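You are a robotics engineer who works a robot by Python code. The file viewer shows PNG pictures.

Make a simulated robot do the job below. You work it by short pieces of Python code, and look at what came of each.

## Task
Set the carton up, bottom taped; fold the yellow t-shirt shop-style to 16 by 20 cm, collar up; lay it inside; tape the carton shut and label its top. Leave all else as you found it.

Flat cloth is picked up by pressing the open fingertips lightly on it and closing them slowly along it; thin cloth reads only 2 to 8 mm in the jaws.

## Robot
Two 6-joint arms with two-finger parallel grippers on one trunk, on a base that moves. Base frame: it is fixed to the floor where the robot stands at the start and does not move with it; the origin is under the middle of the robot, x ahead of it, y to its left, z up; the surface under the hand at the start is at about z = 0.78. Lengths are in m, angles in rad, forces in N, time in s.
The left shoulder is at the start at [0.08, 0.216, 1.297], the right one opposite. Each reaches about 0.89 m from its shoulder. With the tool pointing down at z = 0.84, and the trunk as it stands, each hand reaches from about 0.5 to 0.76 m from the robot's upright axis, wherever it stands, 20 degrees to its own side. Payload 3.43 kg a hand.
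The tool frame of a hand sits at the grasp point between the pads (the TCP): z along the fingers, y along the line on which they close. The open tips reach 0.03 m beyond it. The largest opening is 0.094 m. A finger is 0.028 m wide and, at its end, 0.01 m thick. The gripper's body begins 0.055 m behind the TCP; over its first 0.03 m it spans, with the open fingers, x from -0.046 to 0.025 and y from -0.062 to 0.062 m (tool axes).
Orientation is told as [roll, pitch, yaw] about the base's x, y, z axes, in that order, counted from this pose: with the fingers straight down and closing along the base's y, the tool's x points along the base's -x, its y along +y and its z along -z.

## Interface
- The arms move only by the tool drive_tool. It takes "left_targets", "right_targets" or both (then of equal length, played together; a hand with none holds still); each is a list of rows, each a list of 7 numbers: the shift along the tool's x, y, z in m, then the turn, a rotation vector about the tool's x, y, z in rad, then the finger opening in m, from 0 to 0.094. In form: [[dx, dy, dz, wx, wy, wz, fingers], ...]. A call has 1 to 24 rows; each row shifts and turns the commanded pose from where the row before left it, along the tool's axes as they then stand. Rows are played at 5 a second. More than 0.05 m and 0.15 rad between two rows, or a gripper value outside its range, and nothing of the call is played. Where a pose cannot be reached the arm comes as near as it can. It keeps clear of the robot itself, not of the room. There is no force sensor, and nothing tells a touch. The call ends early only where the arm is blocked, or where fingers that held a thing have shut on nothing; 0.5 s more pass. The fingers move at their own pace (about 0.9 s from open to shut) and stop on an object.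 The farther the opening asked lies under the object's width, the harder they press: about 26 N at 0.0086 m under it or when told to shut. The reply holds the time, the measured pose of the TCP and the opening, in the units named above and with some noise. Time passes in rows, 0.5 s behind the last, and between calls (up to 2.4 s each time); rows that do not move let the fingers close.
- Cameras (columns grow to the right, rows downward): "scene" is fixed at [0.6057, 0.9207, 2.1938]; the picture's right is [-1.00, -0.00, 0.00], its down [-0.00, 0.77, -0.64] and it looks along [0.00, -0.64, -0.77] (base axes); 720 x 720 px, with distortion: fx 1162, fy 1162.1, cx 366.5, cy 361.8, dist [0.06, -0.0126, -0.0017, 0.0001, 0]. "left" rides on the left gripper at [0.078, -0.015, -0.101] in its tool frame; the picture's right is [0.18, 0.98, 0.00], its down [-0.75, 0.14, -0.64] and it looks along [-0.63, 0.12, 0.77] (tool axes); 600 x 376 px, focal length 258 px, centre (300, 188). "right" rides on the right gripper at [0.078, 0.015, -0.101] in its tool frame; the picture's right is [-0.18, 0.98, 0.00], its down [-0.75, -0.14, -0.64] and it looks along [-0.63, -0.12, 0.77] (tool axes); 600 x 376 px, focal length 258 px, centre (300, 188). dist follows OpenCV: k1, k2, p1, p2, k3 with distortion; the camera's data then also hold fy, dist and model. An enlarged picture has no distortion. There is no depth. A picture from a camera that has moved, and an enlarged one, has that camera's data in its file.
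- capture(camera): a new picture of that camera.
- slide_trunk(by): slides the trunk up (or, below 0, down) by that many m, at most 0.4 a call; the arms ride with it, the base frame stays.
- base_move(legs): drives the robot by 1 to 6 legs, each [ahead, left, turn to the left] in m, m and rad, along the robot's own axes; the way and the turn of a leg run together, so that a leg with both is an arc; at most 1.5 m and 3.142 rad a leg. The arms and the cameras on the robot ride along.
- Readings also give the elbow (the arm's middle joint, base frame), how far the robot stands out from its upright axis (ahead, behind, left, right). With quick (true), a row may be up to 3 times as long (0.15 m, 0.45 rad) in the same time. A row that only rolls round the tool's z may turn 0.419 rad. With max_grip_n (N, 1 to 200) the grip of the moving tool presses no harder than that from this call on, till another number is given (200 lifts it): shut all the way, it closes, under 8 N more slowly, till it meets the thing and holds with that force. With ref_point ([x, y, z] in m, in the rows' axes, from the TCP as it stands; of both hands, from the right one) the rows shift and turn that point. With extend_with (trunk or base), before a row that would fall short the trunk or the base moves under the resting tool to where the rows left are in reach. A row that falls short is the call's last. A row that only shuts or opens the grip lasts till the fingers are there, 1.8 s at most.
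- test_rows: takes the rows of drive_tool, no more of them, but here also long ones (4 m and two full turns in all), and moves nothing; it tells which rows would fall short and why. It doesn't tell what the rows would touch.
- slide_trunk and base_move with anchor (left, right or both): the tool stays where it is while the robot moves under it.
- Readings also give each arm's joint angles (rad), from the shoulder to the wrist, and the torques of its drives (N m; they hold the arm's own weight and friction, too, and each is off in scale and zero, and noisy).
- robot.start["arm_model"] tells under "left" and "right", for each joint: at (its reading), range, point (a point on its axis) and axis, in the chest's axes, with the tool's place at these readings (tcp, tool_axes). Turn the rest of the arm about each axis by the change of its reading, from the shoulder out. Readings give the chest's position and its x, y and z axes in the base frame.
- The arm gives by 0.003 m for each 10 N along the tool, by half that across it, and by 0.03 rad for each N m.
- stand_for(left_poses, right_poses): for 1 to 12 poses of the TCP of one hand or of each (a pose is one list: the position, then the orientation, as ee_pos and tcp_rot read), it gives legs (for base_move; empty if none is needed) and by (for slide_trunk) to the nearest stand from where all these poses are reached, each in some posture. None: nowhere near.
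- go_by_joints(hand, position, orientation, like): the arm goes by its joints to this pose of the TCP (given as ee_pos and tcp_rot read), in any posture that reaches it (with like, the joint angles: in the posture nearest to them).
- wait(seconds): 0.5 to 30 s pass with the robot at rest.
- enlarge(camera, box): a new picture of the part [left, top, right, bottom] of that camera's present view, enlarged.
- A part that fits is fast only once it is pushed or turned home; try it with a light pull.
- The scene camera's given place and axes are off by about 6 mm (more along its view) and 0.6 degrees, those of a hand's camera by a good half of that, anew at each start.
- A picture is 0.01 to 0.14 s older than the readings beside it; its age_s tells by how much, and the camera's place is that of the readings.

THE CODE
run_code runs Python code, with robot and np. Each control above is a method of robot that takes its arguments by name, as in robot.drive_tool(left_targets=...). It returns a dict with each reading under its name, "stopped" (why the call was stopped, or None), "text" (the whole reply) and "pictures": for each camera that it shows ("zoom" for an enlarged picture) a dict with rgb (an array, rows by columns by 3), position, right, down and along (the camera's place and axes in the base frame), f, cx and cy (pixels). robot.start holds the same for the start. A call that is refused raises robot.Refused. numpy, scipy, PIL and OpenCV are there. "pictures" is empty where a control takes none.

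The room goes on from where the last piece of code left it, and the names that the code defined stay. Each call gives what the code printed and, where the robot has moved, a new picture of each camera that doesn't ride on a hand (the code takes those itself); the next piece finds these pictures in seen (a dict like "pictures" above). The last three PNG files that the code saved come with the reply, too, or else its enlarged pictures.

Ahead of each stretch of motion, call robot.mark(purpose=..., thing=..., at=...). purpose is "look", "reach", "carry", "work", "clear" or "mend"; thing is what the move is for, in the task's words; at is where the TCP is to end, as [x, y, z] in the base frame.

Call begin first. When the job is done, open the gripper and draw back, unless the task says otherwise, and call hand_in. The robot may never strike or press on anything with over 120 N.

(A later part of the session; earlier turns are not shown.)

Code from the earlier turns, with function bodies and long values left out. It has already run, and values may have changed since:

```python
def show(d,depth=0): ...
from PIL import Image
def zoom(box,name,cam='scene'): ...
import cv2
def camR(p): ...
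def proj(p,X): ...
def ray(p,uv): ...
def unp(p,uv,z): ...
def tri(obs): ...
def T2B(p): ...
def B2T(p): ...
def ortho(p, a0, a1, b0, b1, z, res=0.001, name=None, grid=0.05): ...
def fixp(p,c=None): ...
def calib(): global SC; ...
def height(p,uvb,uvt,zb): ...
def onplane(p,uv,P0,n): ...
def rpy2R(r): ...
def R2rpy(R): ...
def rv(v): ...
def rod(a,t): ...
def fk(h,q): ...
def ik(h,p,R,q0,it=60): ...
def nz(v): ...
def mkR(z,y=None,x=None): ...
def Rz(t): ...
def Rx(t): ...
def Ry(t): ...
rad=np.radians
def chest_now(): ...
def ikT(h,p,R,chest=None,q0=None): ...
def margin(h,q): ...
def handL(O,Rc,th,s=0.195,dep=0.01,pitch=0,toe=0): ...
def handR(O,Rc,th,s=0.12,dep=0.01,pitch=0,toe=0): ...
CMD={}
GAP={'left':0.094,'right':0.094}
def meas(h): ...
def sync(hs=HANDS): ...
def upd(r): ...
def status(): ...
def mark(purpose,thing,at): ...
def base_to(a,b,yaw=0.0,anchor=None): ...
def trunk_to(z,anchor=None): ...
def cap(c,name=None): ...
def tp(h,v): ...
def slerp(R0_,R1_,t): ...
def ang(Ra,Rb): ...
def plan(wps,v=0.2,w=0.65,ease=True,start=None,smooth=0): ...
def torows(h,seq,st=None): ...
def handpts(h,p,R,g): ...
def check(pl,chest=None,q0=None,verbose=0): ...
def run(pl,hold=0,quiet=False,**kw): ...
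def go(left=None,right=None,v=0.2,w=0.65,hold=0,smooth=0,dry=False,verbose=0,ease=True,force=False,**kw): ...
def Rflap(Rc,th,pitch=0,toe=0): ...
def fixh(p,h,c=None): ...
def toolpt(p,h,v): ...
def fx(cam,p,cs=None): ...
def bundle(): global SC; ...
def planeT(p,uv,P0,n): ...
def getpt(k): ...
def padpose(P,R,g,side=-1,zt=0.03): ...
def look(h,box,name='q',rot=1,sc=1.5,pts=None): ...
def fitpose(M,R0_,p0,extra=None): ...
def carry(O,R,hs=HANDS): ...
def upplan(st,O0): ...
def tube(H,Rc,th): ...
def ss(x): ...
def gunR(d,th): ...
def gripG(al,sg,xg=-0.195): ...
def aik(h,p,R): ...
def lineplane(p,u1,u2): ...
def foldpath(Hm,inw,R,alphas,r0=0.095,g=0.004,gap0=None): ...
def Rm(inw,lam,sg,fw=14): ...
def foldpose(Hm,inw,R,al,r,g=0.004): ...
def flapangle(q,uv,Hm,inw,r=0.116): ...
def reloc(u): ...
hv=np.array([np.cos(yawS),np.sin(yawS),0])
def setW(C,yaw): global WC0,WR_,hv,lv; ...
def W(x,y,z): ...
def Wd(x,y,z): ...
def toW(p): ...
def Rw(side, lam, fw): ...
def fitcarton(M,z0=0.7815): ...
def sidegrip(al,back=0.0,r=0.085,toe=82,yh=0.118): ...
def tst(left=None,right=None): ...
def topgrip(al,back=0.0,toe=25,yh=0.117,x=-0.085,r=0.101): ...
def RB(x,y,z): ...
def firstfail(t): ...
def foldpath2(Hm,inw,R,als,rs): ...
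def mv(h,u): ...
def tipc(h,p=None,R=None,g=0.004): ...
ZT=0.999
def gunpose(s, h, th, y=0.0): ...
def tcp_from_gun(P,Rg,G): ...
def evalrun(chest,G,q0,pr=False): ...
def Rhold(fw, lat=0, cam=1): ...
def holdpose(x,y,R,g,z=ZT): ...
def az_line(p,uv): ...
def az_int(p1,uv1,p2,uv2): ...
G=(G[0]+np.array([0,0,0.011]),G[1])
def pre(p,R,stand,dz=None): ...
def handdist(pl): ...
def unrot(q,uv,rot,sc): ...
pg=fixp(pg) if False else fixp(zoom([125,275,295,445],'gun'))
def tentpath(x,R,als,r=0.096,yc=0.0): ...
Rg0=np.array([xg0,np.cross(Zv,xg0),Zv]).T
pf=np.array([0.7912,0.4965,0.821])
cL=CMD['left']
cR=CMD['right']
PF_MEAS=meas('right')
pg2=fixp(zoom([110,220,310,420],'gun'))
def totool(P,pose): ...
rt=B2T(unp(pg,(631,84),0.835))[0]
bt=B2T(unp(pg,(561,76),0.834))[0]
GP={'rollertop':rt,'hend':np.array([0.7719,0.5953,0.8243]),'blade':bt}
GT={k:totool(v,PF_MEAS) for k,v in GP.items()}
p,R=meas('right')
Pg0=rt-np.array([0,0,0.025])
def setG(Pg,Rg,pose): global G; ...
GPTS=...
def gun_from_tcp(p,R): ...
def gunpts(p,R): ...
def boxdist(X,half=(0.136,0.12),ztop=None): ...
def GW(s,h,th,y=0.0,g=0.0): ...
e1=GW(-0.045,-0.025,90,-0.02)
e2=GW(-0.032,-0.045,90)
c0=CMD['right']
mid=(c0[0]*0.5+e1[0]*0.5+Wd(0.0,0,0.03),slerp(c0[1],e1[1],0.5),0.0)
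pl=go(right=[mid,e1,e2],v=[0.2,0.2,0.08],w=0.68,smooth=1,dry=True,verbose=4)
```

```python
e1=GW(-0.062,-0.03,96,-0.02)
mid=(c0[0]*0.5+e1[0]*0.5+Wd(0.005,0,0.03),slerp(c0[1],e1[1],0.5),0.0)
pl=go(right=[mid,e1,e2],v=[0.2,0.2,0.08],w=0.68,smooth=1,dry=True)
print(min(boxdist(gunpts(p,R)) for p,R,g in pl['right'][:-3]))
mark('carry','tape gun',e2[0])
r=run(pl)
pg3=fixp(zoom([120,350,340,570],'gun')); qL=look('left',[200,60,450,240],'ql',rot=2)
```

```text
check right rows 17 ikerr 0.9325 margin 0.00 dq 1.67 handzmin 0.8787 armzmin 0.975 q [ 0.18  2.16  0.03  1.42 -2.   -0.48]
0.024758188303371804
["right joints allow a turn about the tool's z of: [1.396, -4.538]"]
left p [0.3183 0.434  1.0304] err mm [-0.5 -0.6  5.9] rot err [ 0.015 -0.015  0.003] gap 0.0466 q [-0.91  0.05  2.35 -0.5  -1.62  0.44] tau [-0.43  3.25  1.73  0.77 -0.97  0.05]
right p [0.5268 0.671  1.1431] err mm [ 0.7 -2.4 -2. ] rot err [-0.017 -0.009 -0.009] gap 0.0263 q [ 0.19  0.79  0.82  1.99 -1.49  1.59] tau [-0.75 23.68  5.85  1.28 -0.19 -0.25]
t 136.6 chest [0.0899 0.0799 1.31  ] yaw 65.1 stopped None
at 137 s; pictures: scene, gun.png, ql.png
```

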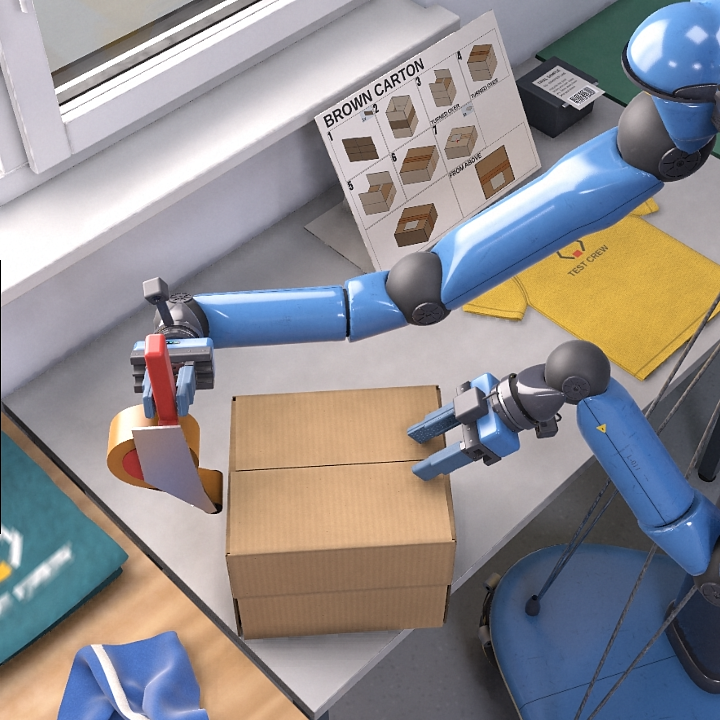

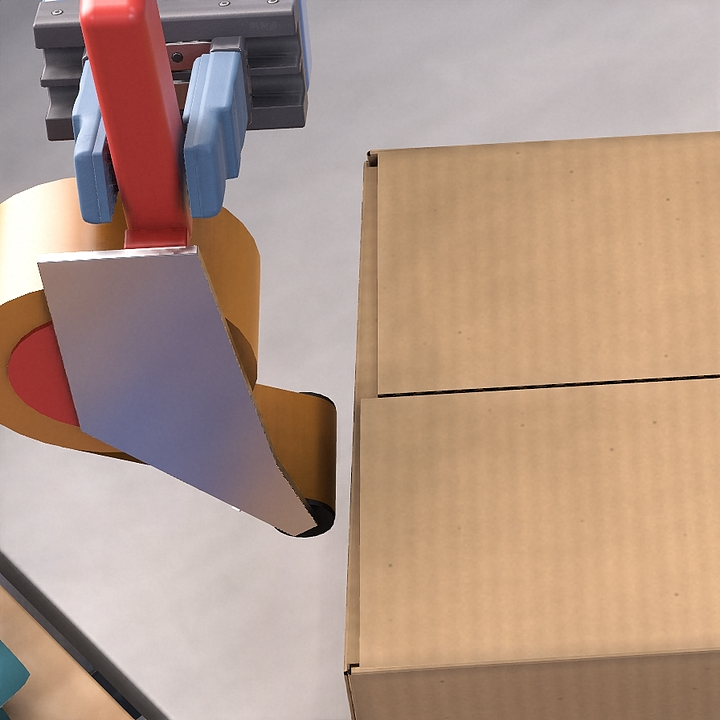

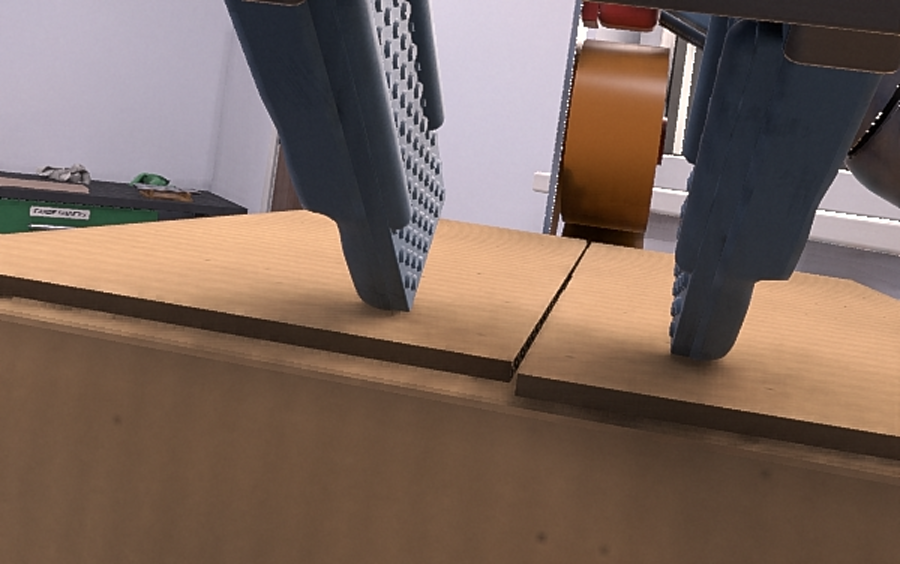

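```python
def togun(P): return (np.array(P)-Pg0)@Rg0
cA=togun([0.8348,0.4934,0.7837]); cB=togun(B2T(unp(pg,(298,447),0.7837))[0]); print(cA,cB)
rc=togun(B2T(unp(pg,(332,186),0.834))[0]); print('roll centre',rc)
def gunmodel():
    T=np.arange(0,6.29,0.2); L=[]
    for z in(-0.025,0.025): L+=[[0.012*np.cos(t),0.012*np.sin(t),z] for t in T[::2]]
    for z in(-0.024,0.024): L+=[[rc[0]+0.055*np.cos(t),rc[1]+0.055*np.sin(t),z] for t in T]
    for z in(-0.0263,-0.0285): L+=[[cA[0],cA[1],z],[cB[0],cB[1],z]]
    L+=[[-0.0116,0.025,z] for z in np.linspace(-0.024,0.024,5)]
    return np.array(L)
def overlay(q,X,name,rot=0,sc=1.0):
    im=cv2.resize(q['rgb'],None,fx=sc,fy=sc,interpolation=cv2.INTER_CUBIC)
    for u in (proj(q,T2B(X))+0.5)*sc-0.5: cv2.circle(im,(int(round(u[0])),int(round(u[1]))),1,(0,255,0),-1)
    Image.fromarray(np.ascontiguousarray(np.rot90(im,rot))).save(name+'.png')
P,Rg=gun_from_tcp(*meas('right')); print('roller W',toW(P),(WR_.T@Rg).round(3))
X=gunmodel()@Rg.T+P
pg3=fixp(zoom([100,390,250,540],'gun')); overlay(pg3,X,'gun',0,1.2)
qL=fixh(zoom([220,130,340,240],'ql','left'),'left'); overlay(qL,X,'ql',2,1.5)
```

```text
[-0.1802  0.0714 -0.0263] [-0.1804  0.017  -0.0263]
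roll centre [-0.1056  0.0583  0.024 ]
roller W [ 0.1653 -0.0051  0.9521] [[-0.007  1.    -0.009]
 [-0.017 -0.009 -1.   ]
 [-1.    -0.007  0.017]]
at 137 s; pictures: gun.png, ql.png
```

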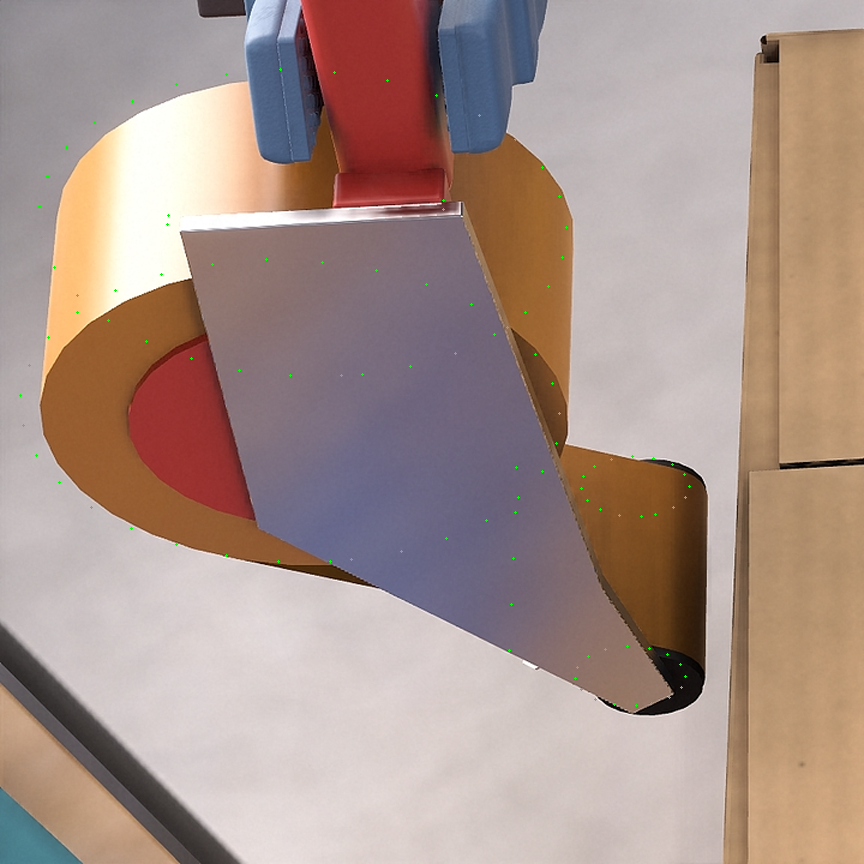

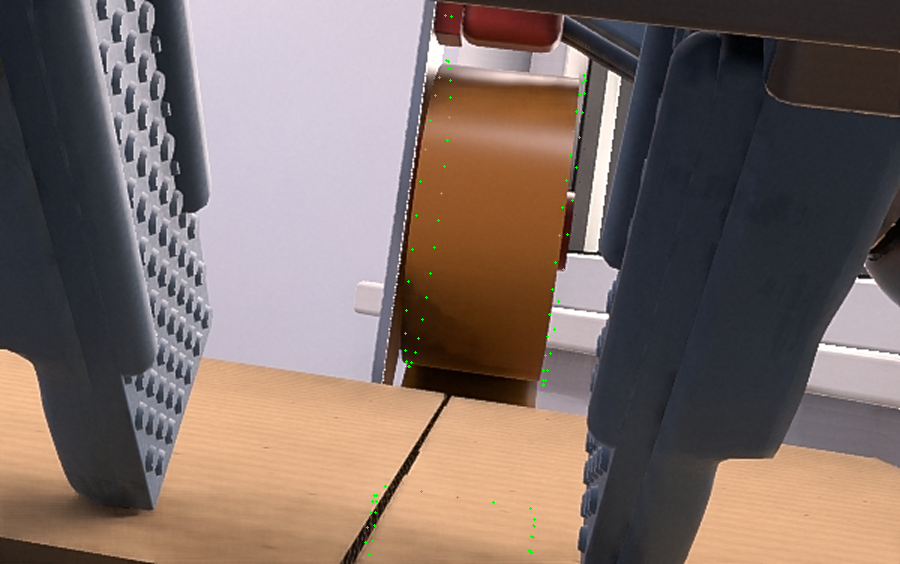

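```python
Pa=P+Wd(-0.004,0.0013,-0.001)
G_meas=((meas('right')[0]-Pa)@Rg,Rg.T@meas('right')[1])
setG(Pa,Rg,CMD['right'])
X,e=tri([(pg3,unrot(pg3,(765,467),0,1.2)),(qL,unrot(qL,(448,396),2,1.5))]); print('seam far',toW(B2T(X)),e)
pz=fixp(zoom([190,360,490,660],'c'))
for uv in [(103,267),(540,241)]: print(toW(B2T(unp(pz,uv,1.0))[0]))
print('wall top',toW(B2T(unp(pg3,unrot(pg3,(741,467),0,1.2),0.996))[0]))
print('roller',toW(Pa))
ZT=1.000
def gostrict(**kw):
    pl=go(dry=True,**kw); c=check(pl); assert max(x[1] for x in c.values())<0.003; return pl
A1=[(-0.005,-0.043,90),(-0.005,-0.043,90),(-0.005,-0.008,89),(-0.002,0.003,88),(0.006,0.008,87),(0.02,0.009,86),(0.05,0.009,84)]
pl=go(right=[GW(*a) for a in A1],v=0.04,dry=True,verbose=3)
```

```text
seam far [0.1317 0.0008 1.0004] [np.float64(0.00011081999864422332), np.float64(0.00011081999864420909)]
[0.1318 0.0004 1.    ]
[-0.096   0.0001  1.    ]
wall top [ 0.1373 -0.0028  0.996 ]
roller [ 0.1613 -0.0038  0.9511]
   right 0 [0.524 0.671 1.146] q [ 0.18  0.8   0.81  2.01 -1.5   1.58] e0.000 elb [0.48 0.29 1.08] wr [0.67 0.55 1.06]
   right 3 [0.512 0.657 1.155] q [ 0.18  0.73  0.97  2.02 -1.47  1.64] e0.000 elb [0.47 0.28 1.06] wr [0.66 0.54 1.07]
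   right 6 [0.51  0.655 1.178] q [ 0.18  0.72  1.04  2.01 -1.44  1.7 ] e0.000 elb [0.47 0.28 1.06] wr [0.66 0.54 1.09]
   right 9 [0.505 0.648 1.199] q [ 0.17  0.71  1.13  2.   -1.42  1.75] e0.000 elb [0.47 0.28 1.06] wr [0.65 0.54 1.11]
   right 12 [0.491 0.631 1.205] q [ 0.17  0.65  1.26  1.99 -1.4   1.79] e0.000 elb [0.46 0.27 1.04] wr [0.64 0.52 1.11]
   right 15 [0.476 0.613 1.205] q [ 0.17  0.59  1.37  1.99 -1.39  1.81] e0.000 elb [0.45 0.25 1.03] wr [0.63 0.51 1.12]
   right 18 [0.464 0.598 1.206] q [ 0.17  0.54  1.46  1.98 -1.38  1.83] e0.000 elb [0.44 0.24 1.02] wr [0.61 0.49 1.12]
check right rows 19 ikerr 0.0001 margin 0.51 dq 0.06 handzmin 1.0575 armzmin 0.973 q [ 0.17  0.54  1.46  1.98 -1.38  1.83]
at 137 s; pictures: c.png
```

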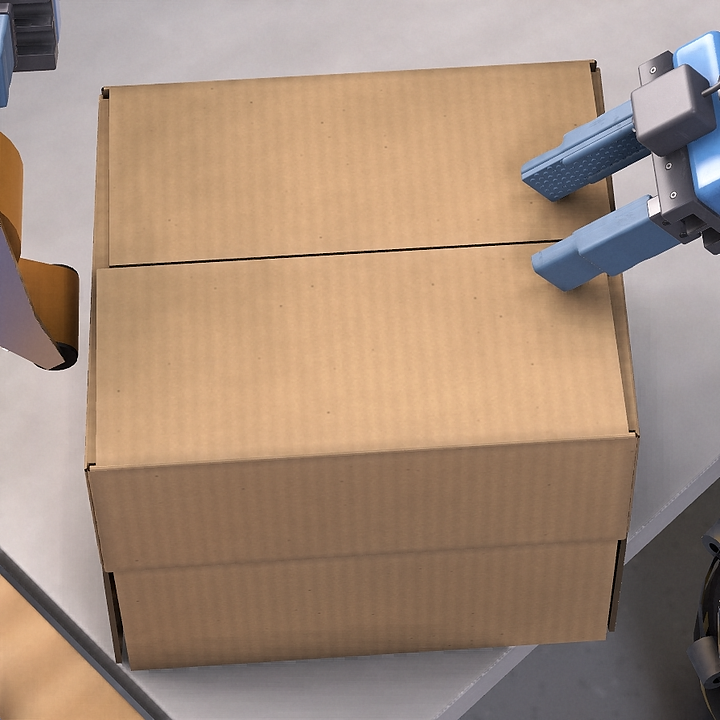

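```python
mark('work','tape the bottom seam of the carton',GW(0.17,0.009,78)[0])
r=go(right=[GW(-0.018,-0.044,90),GW(-0.0065,-0.044,90)],v=[0.04,0.03],hold=1)
pg3=fixp(zoom([110,370,290,550],'gun'))
```

```text
check right rows 5 ikerr 0.0001 margin 0.51 dq 0.04 handzmin 1.0578 armzmin 1.014 q [ 0.18  0.73  0.94  2.02 -1.48  1.63]
["right joints allow a turn about the tool's z of: [1.222, -4.538]"]
left p [0.3183 0.4341 1.0306] err mm [-0.4 -0.5  6.1] rot err [ 0.013 -0.018  0.003] gap 0.0466 q [-0.91  0.05  2.35 -0.5  -1.62  0.44] tau [-0.43  2.43  1.72  0.78 -0.91  0.02]
right p [0.5142 0.6558 1.1489] err mm [ 1.4 -2.4 -1.2] rot err [-0.005 -0.016 -0.009] gap 0.0263 q [ 0.18  0.72  0.97  2.   -1.47  1.64] tau [-1.36 21.77  5.31  1.25 -0.49  0.29]
t 137.9 chest [0.0901 0.0801 1.31  ] yaw 65.1 stopped None
at 138 s; pictures: scene, gun.png
```

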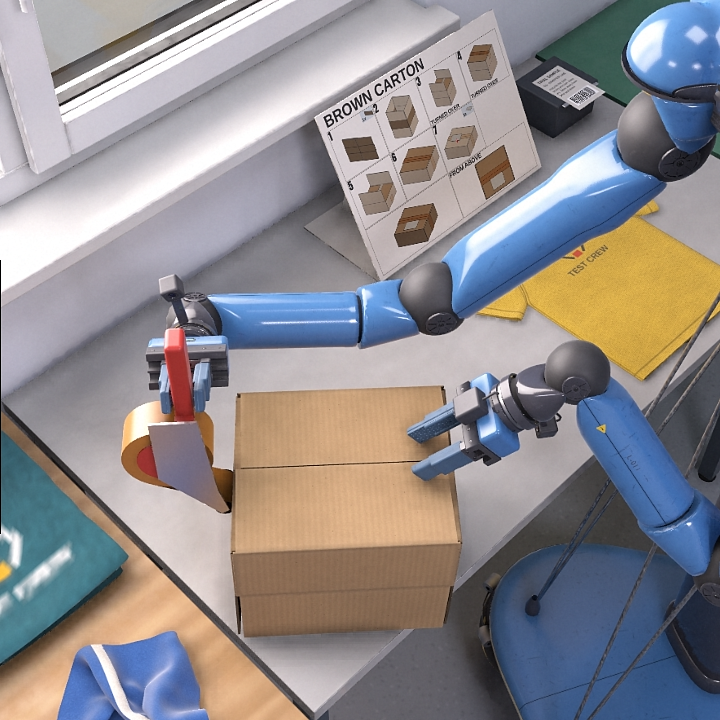

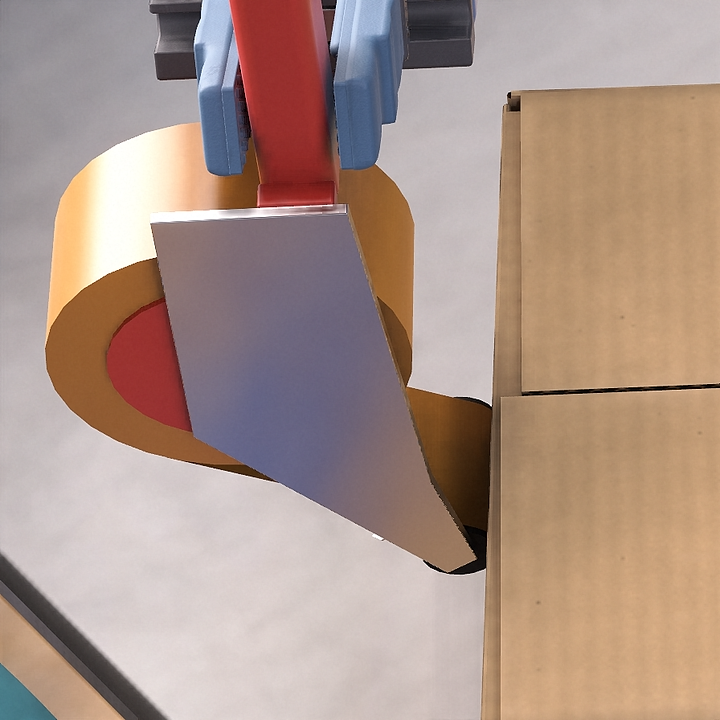

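```python
pz2=fixp(zoom([190,360,490,660],'c'))
a=pz['rgb'].mean(2); b=pz2['rgb'].mean(2)
Image.fromarray(cv2.resize(np.stack([a,b,b],2).astype(np.uint8),None,fx=1.5,fy=1.5,interpolation=cv2.INTER_CUBIC)).save('d.png')
qL=look('left',[200,60,450,240],'ql',rot=2)
```

```text
at 138 s; pictures: c.png, d.png, ql.png
```

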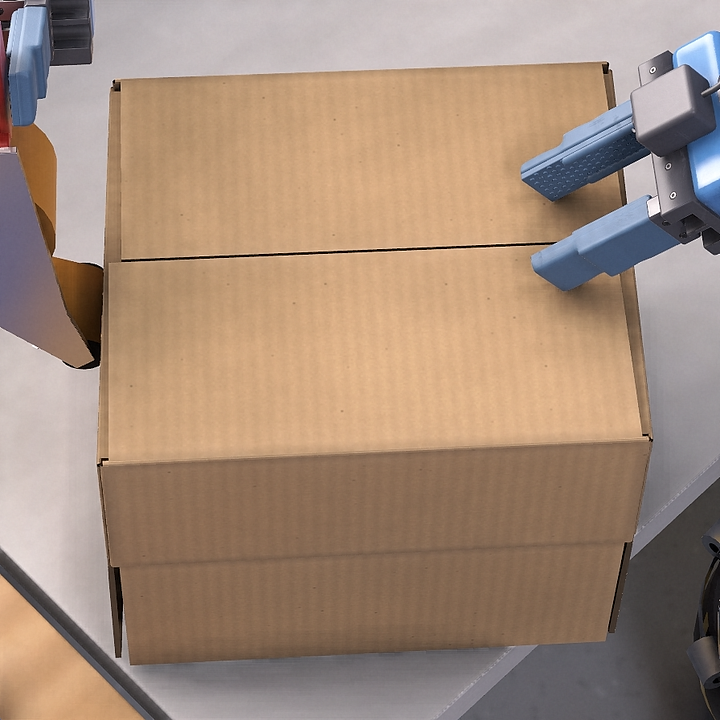

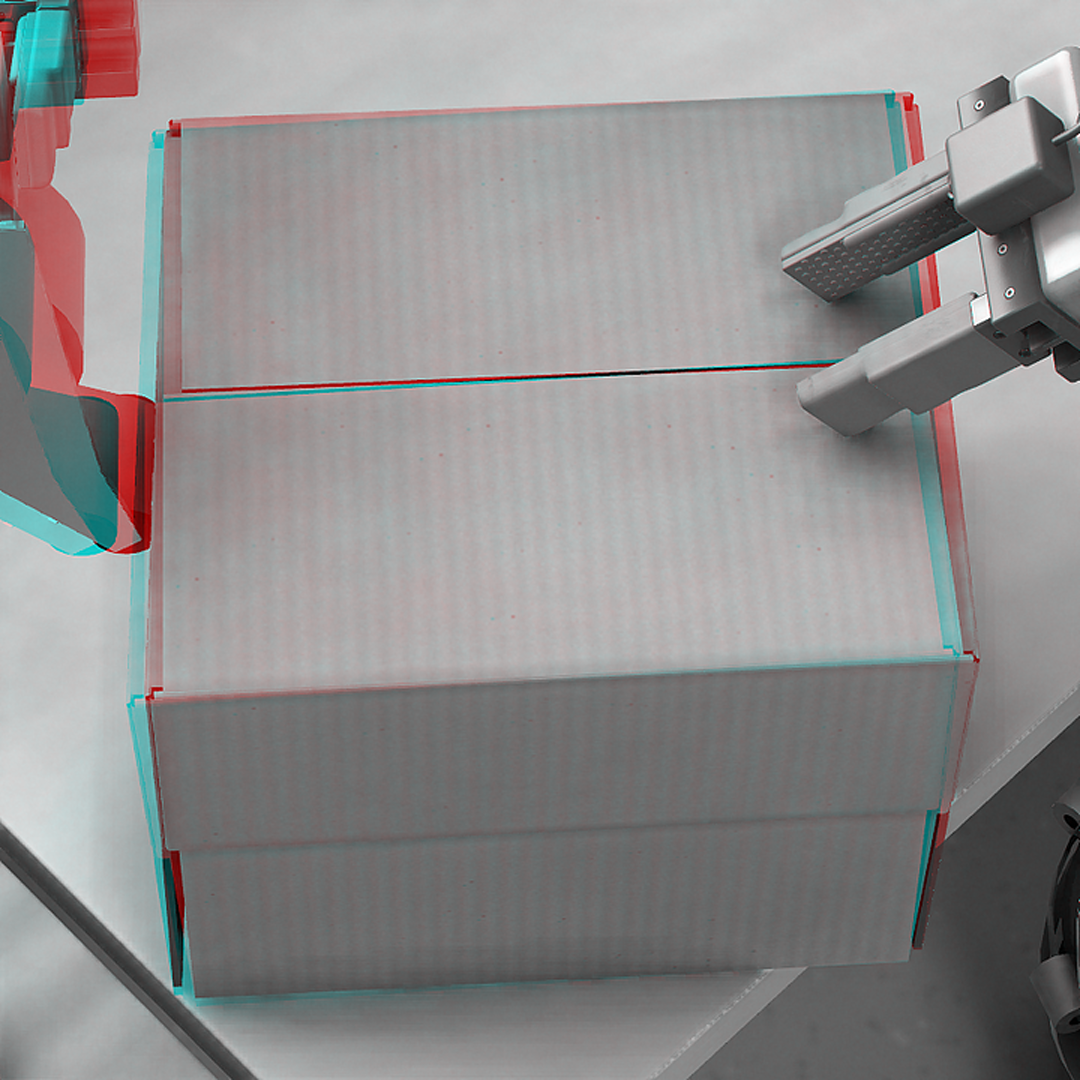

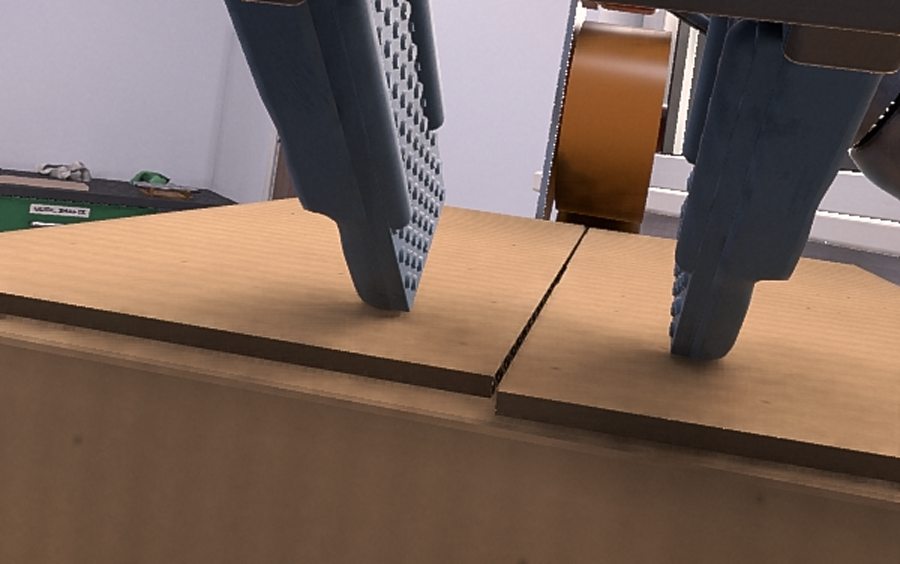

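```python
RH2=Rhold(42); gL=GAP['left']
mark('work','hold the carton down for taping',holdpose(0.015,0,RH2,gL,ZT))
r=go(left=[(holdpose(-0.045,0,Rhold(46),gL,ZT-0.0055),Rhold(46),gL),(holdpose(0.015,0,RH2,gL,ZT-0.007),RH2,gL)],v=0.08,hold=1)
pz2=fixp(zoom([190,360,490,660],'c')); pg3=fixp(zoom([110,370,290,550],'gun'))
```

```text
check left rows 9 ikerr 0.0000 margin 0.25 dq 0.06 handzmin 0.9930 armzmin 1.050 q [-0.69  0.37  1.95 -0.29 -1.64  0.32]
["left joints allow a turn about the tool's z of: [3.316, -2.618]"]
left p [0.3947 0.5275 1.0326] err mm [-2.3 -3.6  7.9] rot err [ 0.006 -0.003  0.   ] gap 0.0466 q [-0.7   0.38  1.97 -0.3  -1.66  0.32] tau [ 2.04 10.62  0.52 -0.02  0.31  0.04]
right p [0.5132 0.6549 1.1499] err mm [ 0.3 -3.3 -0.2] rot err [ 0.011 -0.028 -0.004] gap 0.0288 q [ 0.18  0.73  0.94  2.   -1.48  1.61] tau [-1.69 21.8   5.28  1.33 -0.66  0.96]
t 140.1 chest [0.0891 0.0784 1.31  ] yaw 65.1 stopped None
at 140 s; pictures: scene, c.png, gun.png
```

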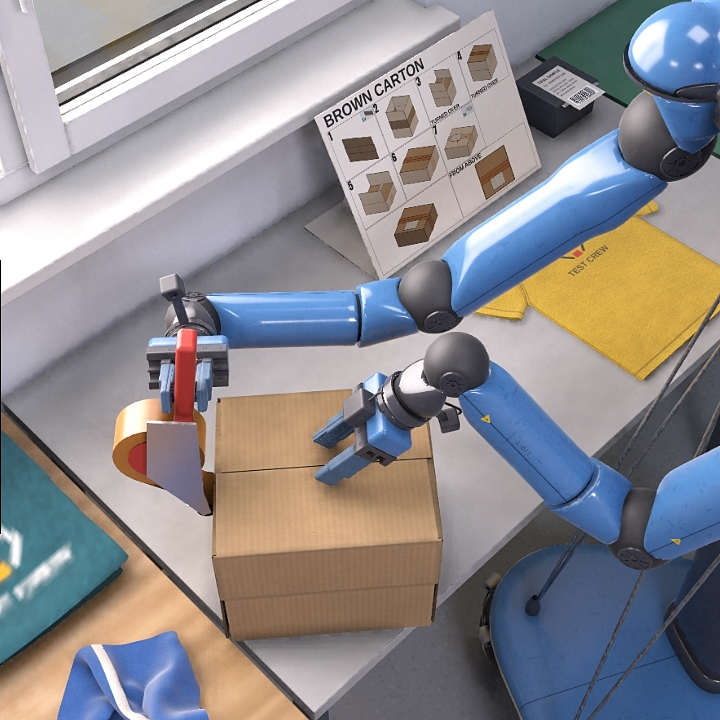

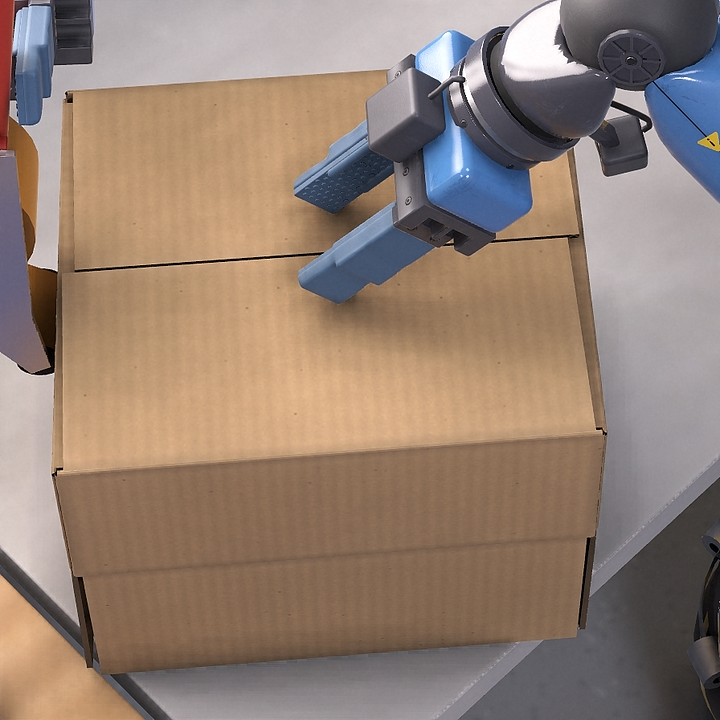

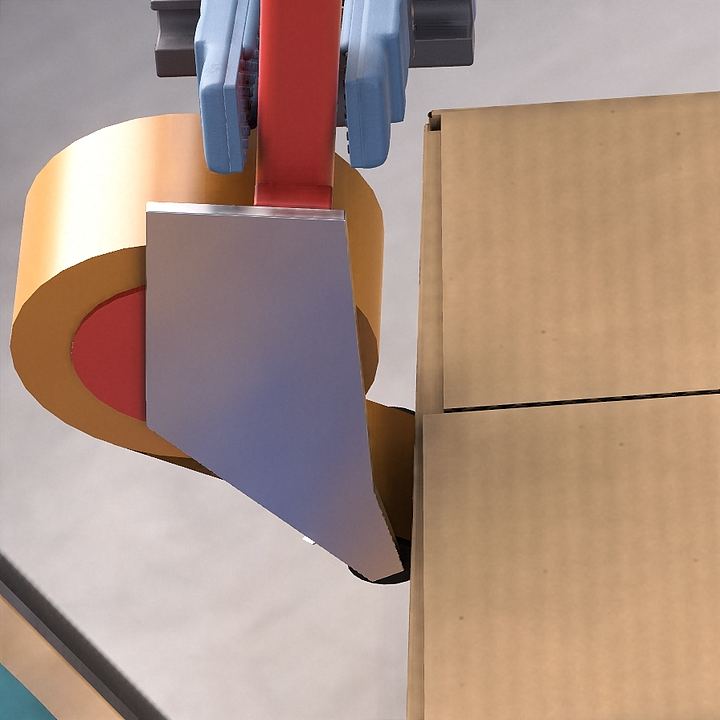

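```python
def cartonfit(p,LF,LN,RF,RN,z=0.998,sF=None,sN=None):
    P=[toW(B2T(unp(p,uv,z))[0]) for uv in (LF,LN,RF,RN)]
    for x in P: print(x.round(4))
    c=np.mean(P,0); d=(P[0]-P[1])+(P[2]-P[3]); e=(P[0]-P[2])+(P[1]-P[3])
    print('centre',c.round(4),'long dir %.2f short dir %.2f'%(np.degrees(np.arctan2(d[1],d[0])),np.degrees(np.arctan2(-e[0],e[1]))))
    return c,np.arctan2(d[1],d[0])
c_,a_=cartonfit(pz2,(55,472),(604,431),(68,93),(566,57))
s1=toW(B2T(unp(pz2,(69,272),1.0))[0]); s2=toW(B2T(unp(pz2,(573,237),1.0))[0]); print(s1,s2)
print('wall top',toW(B2T(unp(pg3,(416,412),0.996))[0]))
for uv in [(100,672),(578,637),(89,666),(583,627)]: print(B2T(unp(pz2,uv,0.7815))[0])
print('edge',B2T(unp(pz2,(170,715),0.7815))[0],B2T(unp(pz2,(10,560),0.7815))[0])
```

```text
[0.1552 0.1199 0.998 ]
[-0.1166  0.1159  0.998 ]
[ 0.1513 -0.1181  0.998 ]
[-0.1228 -0.124   0.998 ]
centre [ 0.0168 -0.0016  0.998 ] long dir 1.04 short dir -1.20
[0.1493 0.0022 1.    ] [-0.1135 -0.0012  1.    ]
wall top [ 0.1555 -0.0011  0.996 ]
[0.3979 0.7194 0.7815]
[0.2328 0.512  0.7815]
[0.4049 0.7216 0.7815]
[0.2352 0.5056 0.7815]
edge [0.3519 0.7076 0.7815] [0.4869 0.7131 0.7815]
at 140 s; pictures: none, as the robot has not moved
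```

```python
setW(W(0.018,0.0005,0),np.arctan2(hv[1],hv[0])+rad(0.75)); LH=0.137
mark('work','tape the bottom seam of the carton',GW(0.05,0.009,84)[0])
r=go(right=[GW(-0.005,-0.042,90),GW(-0.005,-0.025,90)],v=[0.04,0.03],hold=1)
pg3=fixp(zoom([100,370,280,550],'gun')); pz2=fixp(zoom([170,360,470,660],'c'))
P,Rg=gun_from_tcp(*CMD['right']); print(toW(P)); overlay(pg3,gunmodel()@Rg.T+P,'gun',0,1.3)
```

```text
check right rows 7 ikerr 0.0000 margin 0.49 dq 0.07 handzmin 1.0604 armzmin 1.016 q [ 0.17  0.83  0.82  2.02 -1.5   1.61]
["right joints allow a turn about the tool's z of: [1.222, -4.538]"]
left p [0.3948 0.5278 1.0324] err mm [-2.2 -3.3  7.7] rot err [ 0.006 -0.007 -0.001] gap 0.0466 q [-0.7   0.38  1.97 -0.3  -1.66  0.32] tau [ 1.83 10.68  1.15 -0.09  0.2   0.01]
right p [0.5217 0.6703 1.1688] err mm [-0.1 -3.4 -0.3] rot err [-0.001 -0.019 -0.011] gap 0.0268 q [ 0.18  0.81  0.86  2.   -1.49  1.62] tau [-1.33 22.93  5.77  1.31 -0.39  0.34]
t 141.8 chest [0.0889 0.0784 1.31  ] yaw 65.1 stopped None
[0.142 0.    0.975]
at 142 s; pictures: scene, c.png, gun.png
```

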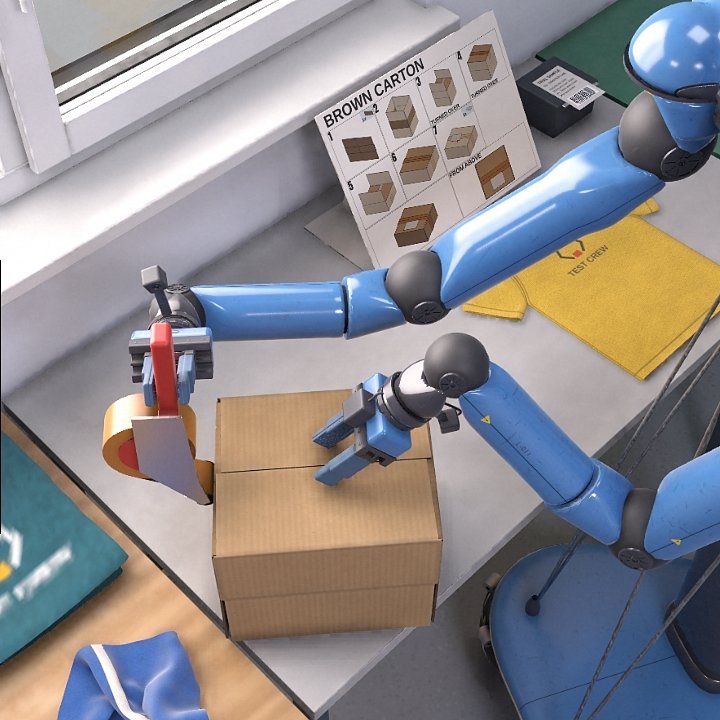

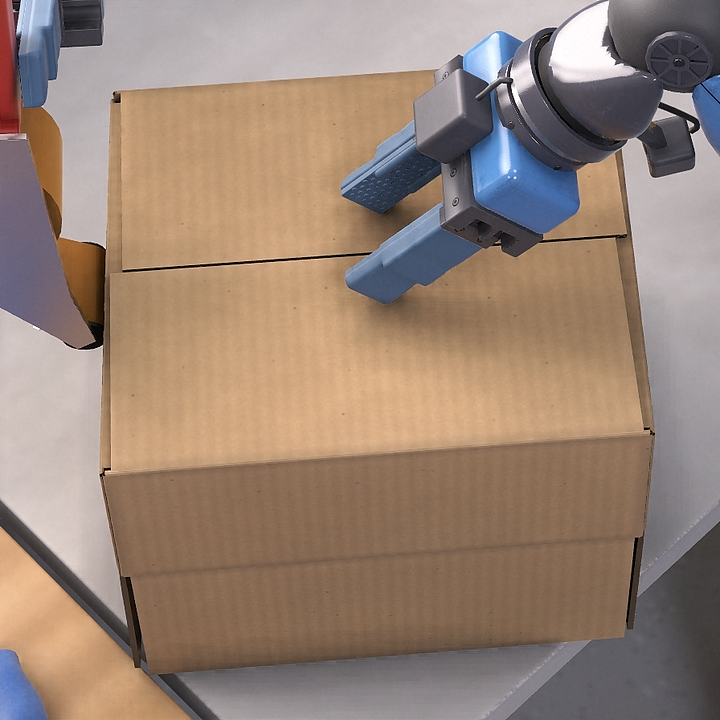

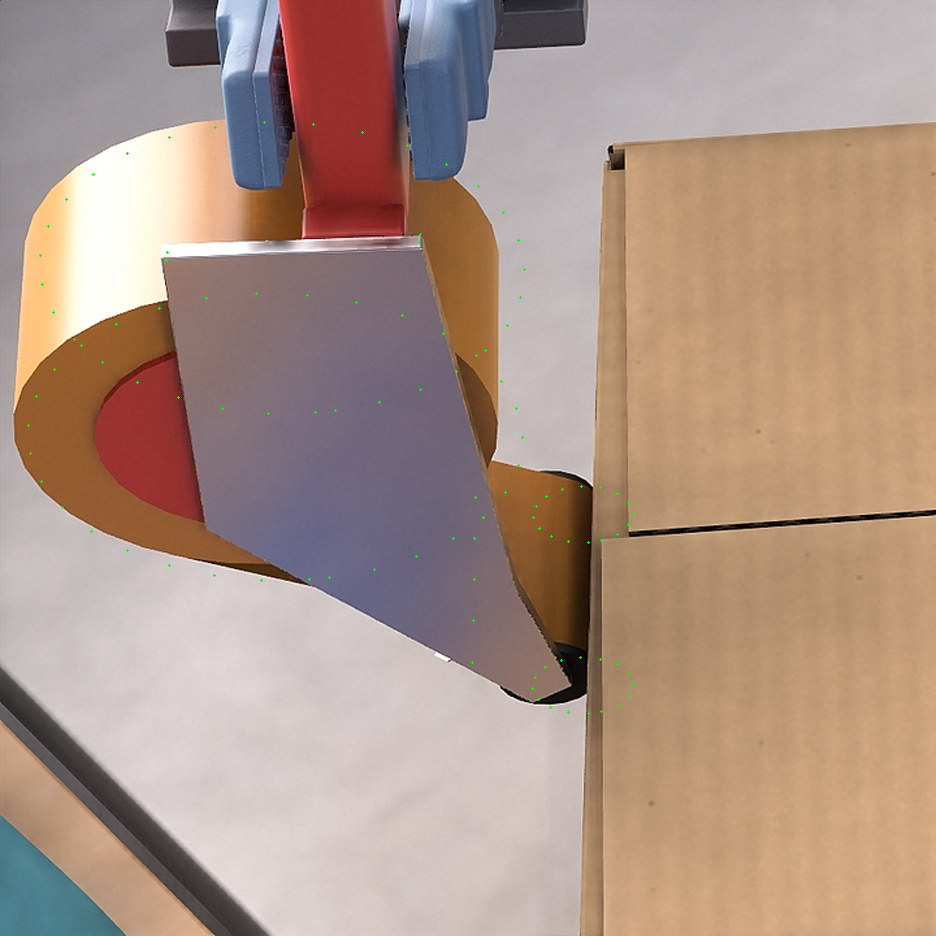

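```python
A1=[(-0.005,-0.008,89),(-0.002,0.002,88),(0.006,0.007,87),(0.02,0.008,86),(0.072,0.008,84)]
r=go(right=[GW(*a,y=0.001) for a in A1],v=[0.04,0.04,0.04,0.04,0.05],hold=0)
pg3=fixp(zoom([170,370,350,550],'gun')); qL=look('left',[150,60,450,260],'ql',rot=2)
```

```text
check right rows 15 ikerr 0.0001 margin 0.52 dq 0.05 handzmin 1.0826 armzmin 0.974 q [ 0.16  0.54  1.45  1.98 -1.39  1.83]
["right joints allow a turn about the tool's z of: [1.047, -4.712]"]
left p [0.3948 0.5278 1.0323] err mm [-2.2 -3.3  7.6] rot err [ 0.008 -0.009 -0.   ] gap 0.0466 q [-0.7   0.38  1.97 -0.3  -1.65  0.32] tau [ 1.22 10.84  1.1  -0.03 -0.06 -0.04]
right p [0.459  0.5944 1.2079] err mm [-1.5 -3.3  3.2] rot err [-0.011 -0.003 -0.003] gap 0.0263 q [ 0.16  0.53  1.48  1.97 -1.38  1.86] tau [-0.68 15.6   4.01  0.16 -0.23 -0.28]
t 145.1 chest [0.0883 0.0777 1.31  ] yaw 65.1 stopped None
at 145 s; pictures: scene, gun.png, ql.png
```

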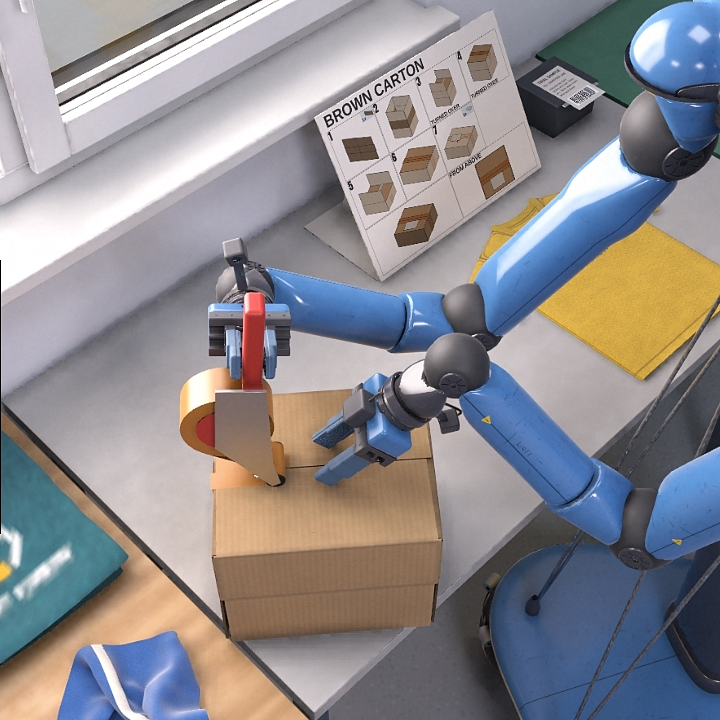

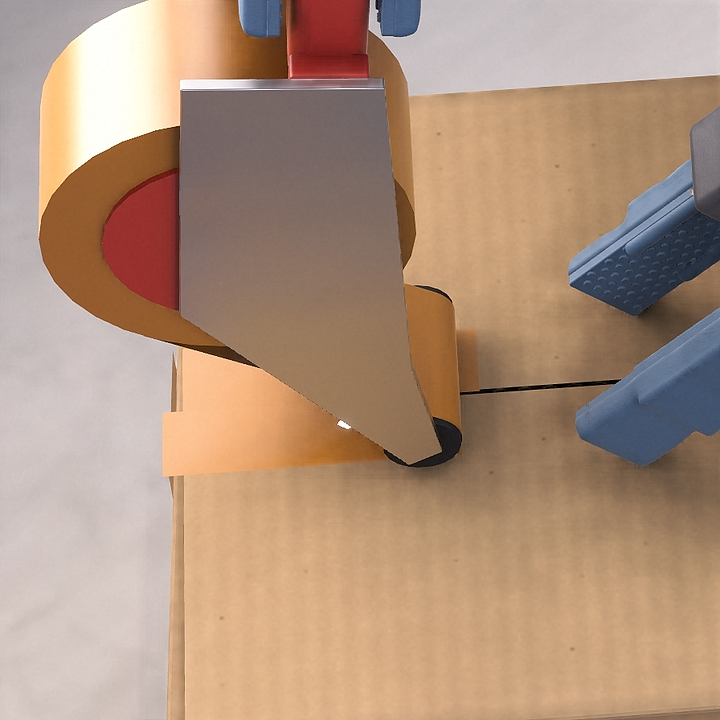

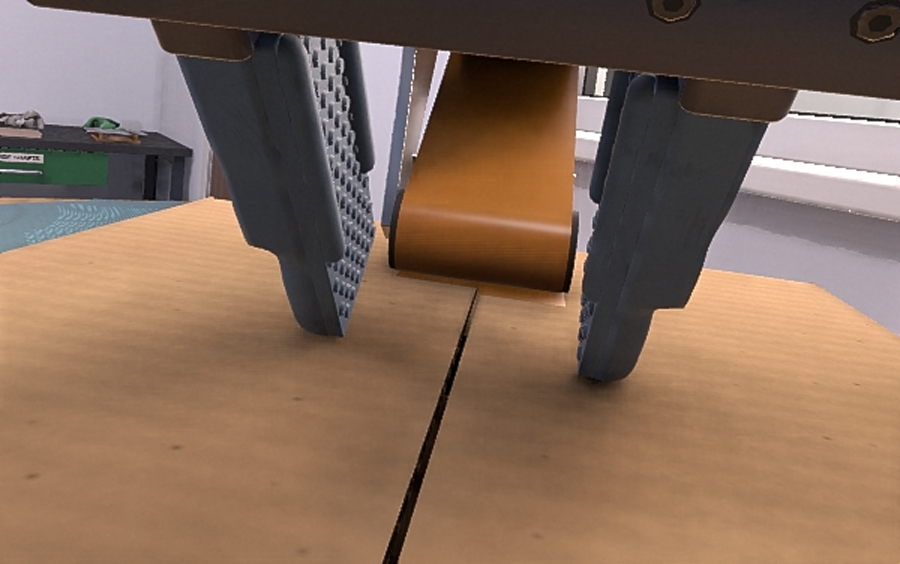

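```python
RH3=Rhold(32,20); cL=CMD['left']
pA=holdpose(0.0,0.08,RH3,0.004,ZT)
Lw_=[(cL[0]+[0,0,0.017],cL[1],0.04),(cL[0]*0.5+pA*0.5+[0,0,0.018],slerp(cL[1],RH3,0.5),0.02),(pA+[0,0,0.009],RH3,0.004),(pA-[0,0,0.008],RH3,0.004)]
Rw_=[GW(0.072,0.006,84,0.001)]*4
mark('work','hold the carton down for taping',pA)
r=go(left=Lw_,right=Rw_,v=[0.08,0.12,0.12,0.06],hold=1)
pz2=fixp(zoom([170,360,470,660],'c'))
```

```text
check left rows 8 ikerr 0.0001 margin 0.20 dq 0.13 handzmin 0.9890 armzmin 1.056 q [-0.33  0.4   1.95  0.25 -1.77  0.13]
check right rows 8 ikerr 0.0000 margin 0.62 dq 0.03 handzmin 1.1078 armzmin 0.974 q [ 0.16  0.54  1.44  1.99 -1.39  1.82]
["left joints allow a turn about the tool's z of: [3.142, -2.793]", "right joints allow a turn about the tool's z of: [1.047, -4.712]"]
left p [0.3316 0.5929 1.0337] err mm [-1.2 -0.8 10. ] rot err [ 0.015 -0.014 -0.001] gap 0.0032 q [-0.32  0.4   1.98  0.26 -1.78  0.13] tau [-1.67  5.76  0.73 -0.31 -1.09  0.14]
right p [0.4596 0.5936 1.2079] err mm [-1.  -4.1  5.2] rot err [-0.009 -0.002 -0.001] gap 0.0263 q [ 0.16  0.53  1.48  1.97 -1.38  1.85] tau [-0.92 13.15  3.08 -0.89 -0.65 -0.22]
t 147.0 chest [0.0889 0.0774 1.3103] yaw 65.1 stopped None
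at 147 s; pictures: scene, c.png
```

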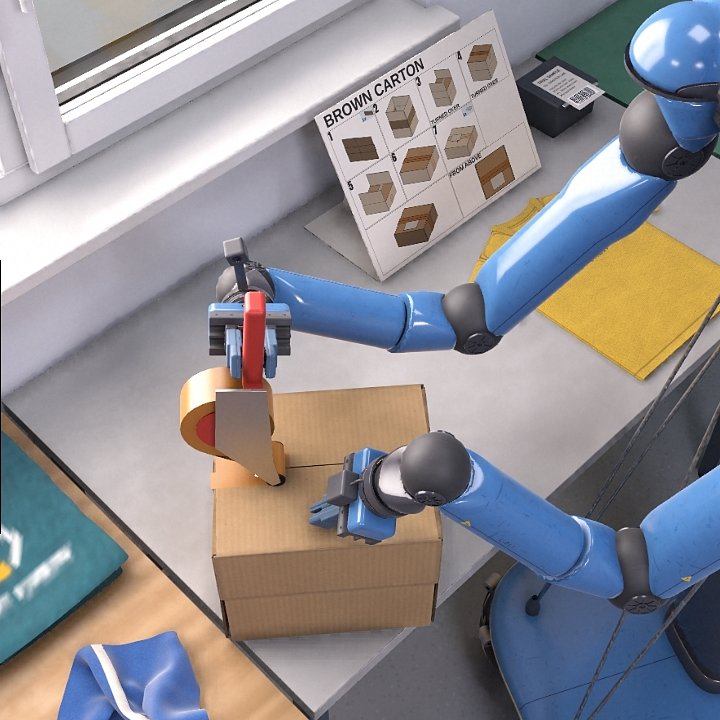

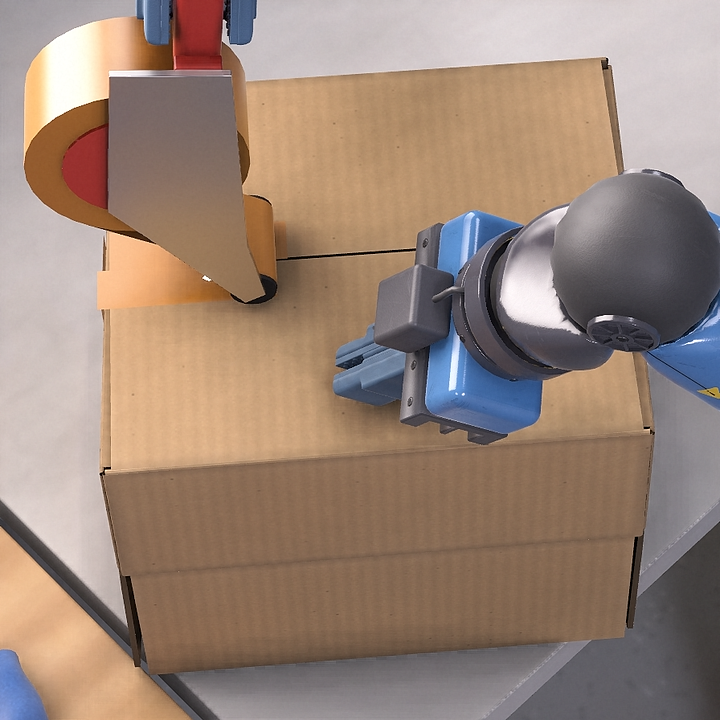

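```python
A2=[(0.11,0.007,78),(0.15,0.007,69),(0.19,0.007,58),(0.225,0.007,49),(0.255,0.0065,43)]
mark('work','tape the bottom seam of the carton',GW(0.281,-0.06,38)[0])
pl=go(right=[GW(*a,y=0.001) for a in A2],v=0.08,w=0.3,dry=True,verbose=4)
r=go(right=[GW(*a,y=0.001) for a in A2],v=0.08,w=0.3)
pz2=fixp(zoom([190,330,520,660],'c'))
```

```text
right 0 [0.456 0.591 1.203] q [ 0.16  0.52  1.47  1.98 -1.39  1.82] e0.000 elb [0.44 0.24 1.02] wr [0.61 0.49 1.11]
   right 4 [0.416 0.541 1.203] q [ 0.15  0.39  1.71  1.98 -1.39  1.8 ] e0.000 elb [0.41 0.2  0.99] wr [0.58 0.45 1.12]
   right 8 [0.377 0.491 1.2  ] q [ 0.14  0.26  1.9   1.97 -1.42  1.73] e0.000 elb [0.39 0.17 0.97] wr [0.54 0.41 1.12]
   right 12 [0.337 0.442 1.191] q [ 0.13  0.13  2.07  1.97 -1.47  1.62] e0.000 elb [0.36 0.13 0.96] wr [0.51 0.37 1.11]
   right 16 [0.299 0.393 1.178] q [ 0.11 -0.    2.22  1.95 -1.52  1.48] e0.000 elb [0.34 0.09 0.95] wr [0.48 0.33 1.11]
   right 20 [0.265 0.35  1.164] q [ 0.09 -0.14  2.34  1.93 -1.56  1.35] e0.000 elb [0.31 0.05 0.95] wr [0.45 0.29 1.1 ]
check right rows 21 ikerr 0.0001 margin 0.23 dq 0.06 handzmin 1.0657 armzmin 0.901 q [ 0.09 -0.14  2.34  1.93 -1.56  1.35]
check right rows 21 ikerr 0.0001 margin 0.23 dq 0.06 handzmin 1.0657 armzmin 0.901 q [ 0.09 -0.14  2.34  1.93 -1.56  1.35]
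["right joints allow a turn about the tool's z of: [1.571, -4.363]"]
left p [0.3316 0.5931 1.0337] err mm [-1.2 -0.6 10. ] rot err [ 0.013 -0.015 -0.002] gap 0.0031 q [-0.32  0.4   1.98  0.26 -1.78  0.14] tau [-0.98  6.45  0.84 -0.47 -0.97  0.09]
right p [0.2635 0.3476 1.1661] err mm [-1.7 -2.4  2. ] rot err [ 0.001 -0.014 -0.002] gap 0.0263 q [ 0.09 -0.14  2.36  1.92 -1.56  1.36] tau [-1.34  5.68  3.9   0.4   0.29  0.33]
t 151.6 chest [0.0892 0.0782 1.31  ] yaw 65.1 stopped None
at 152 s; pictures: scene, c.png
```

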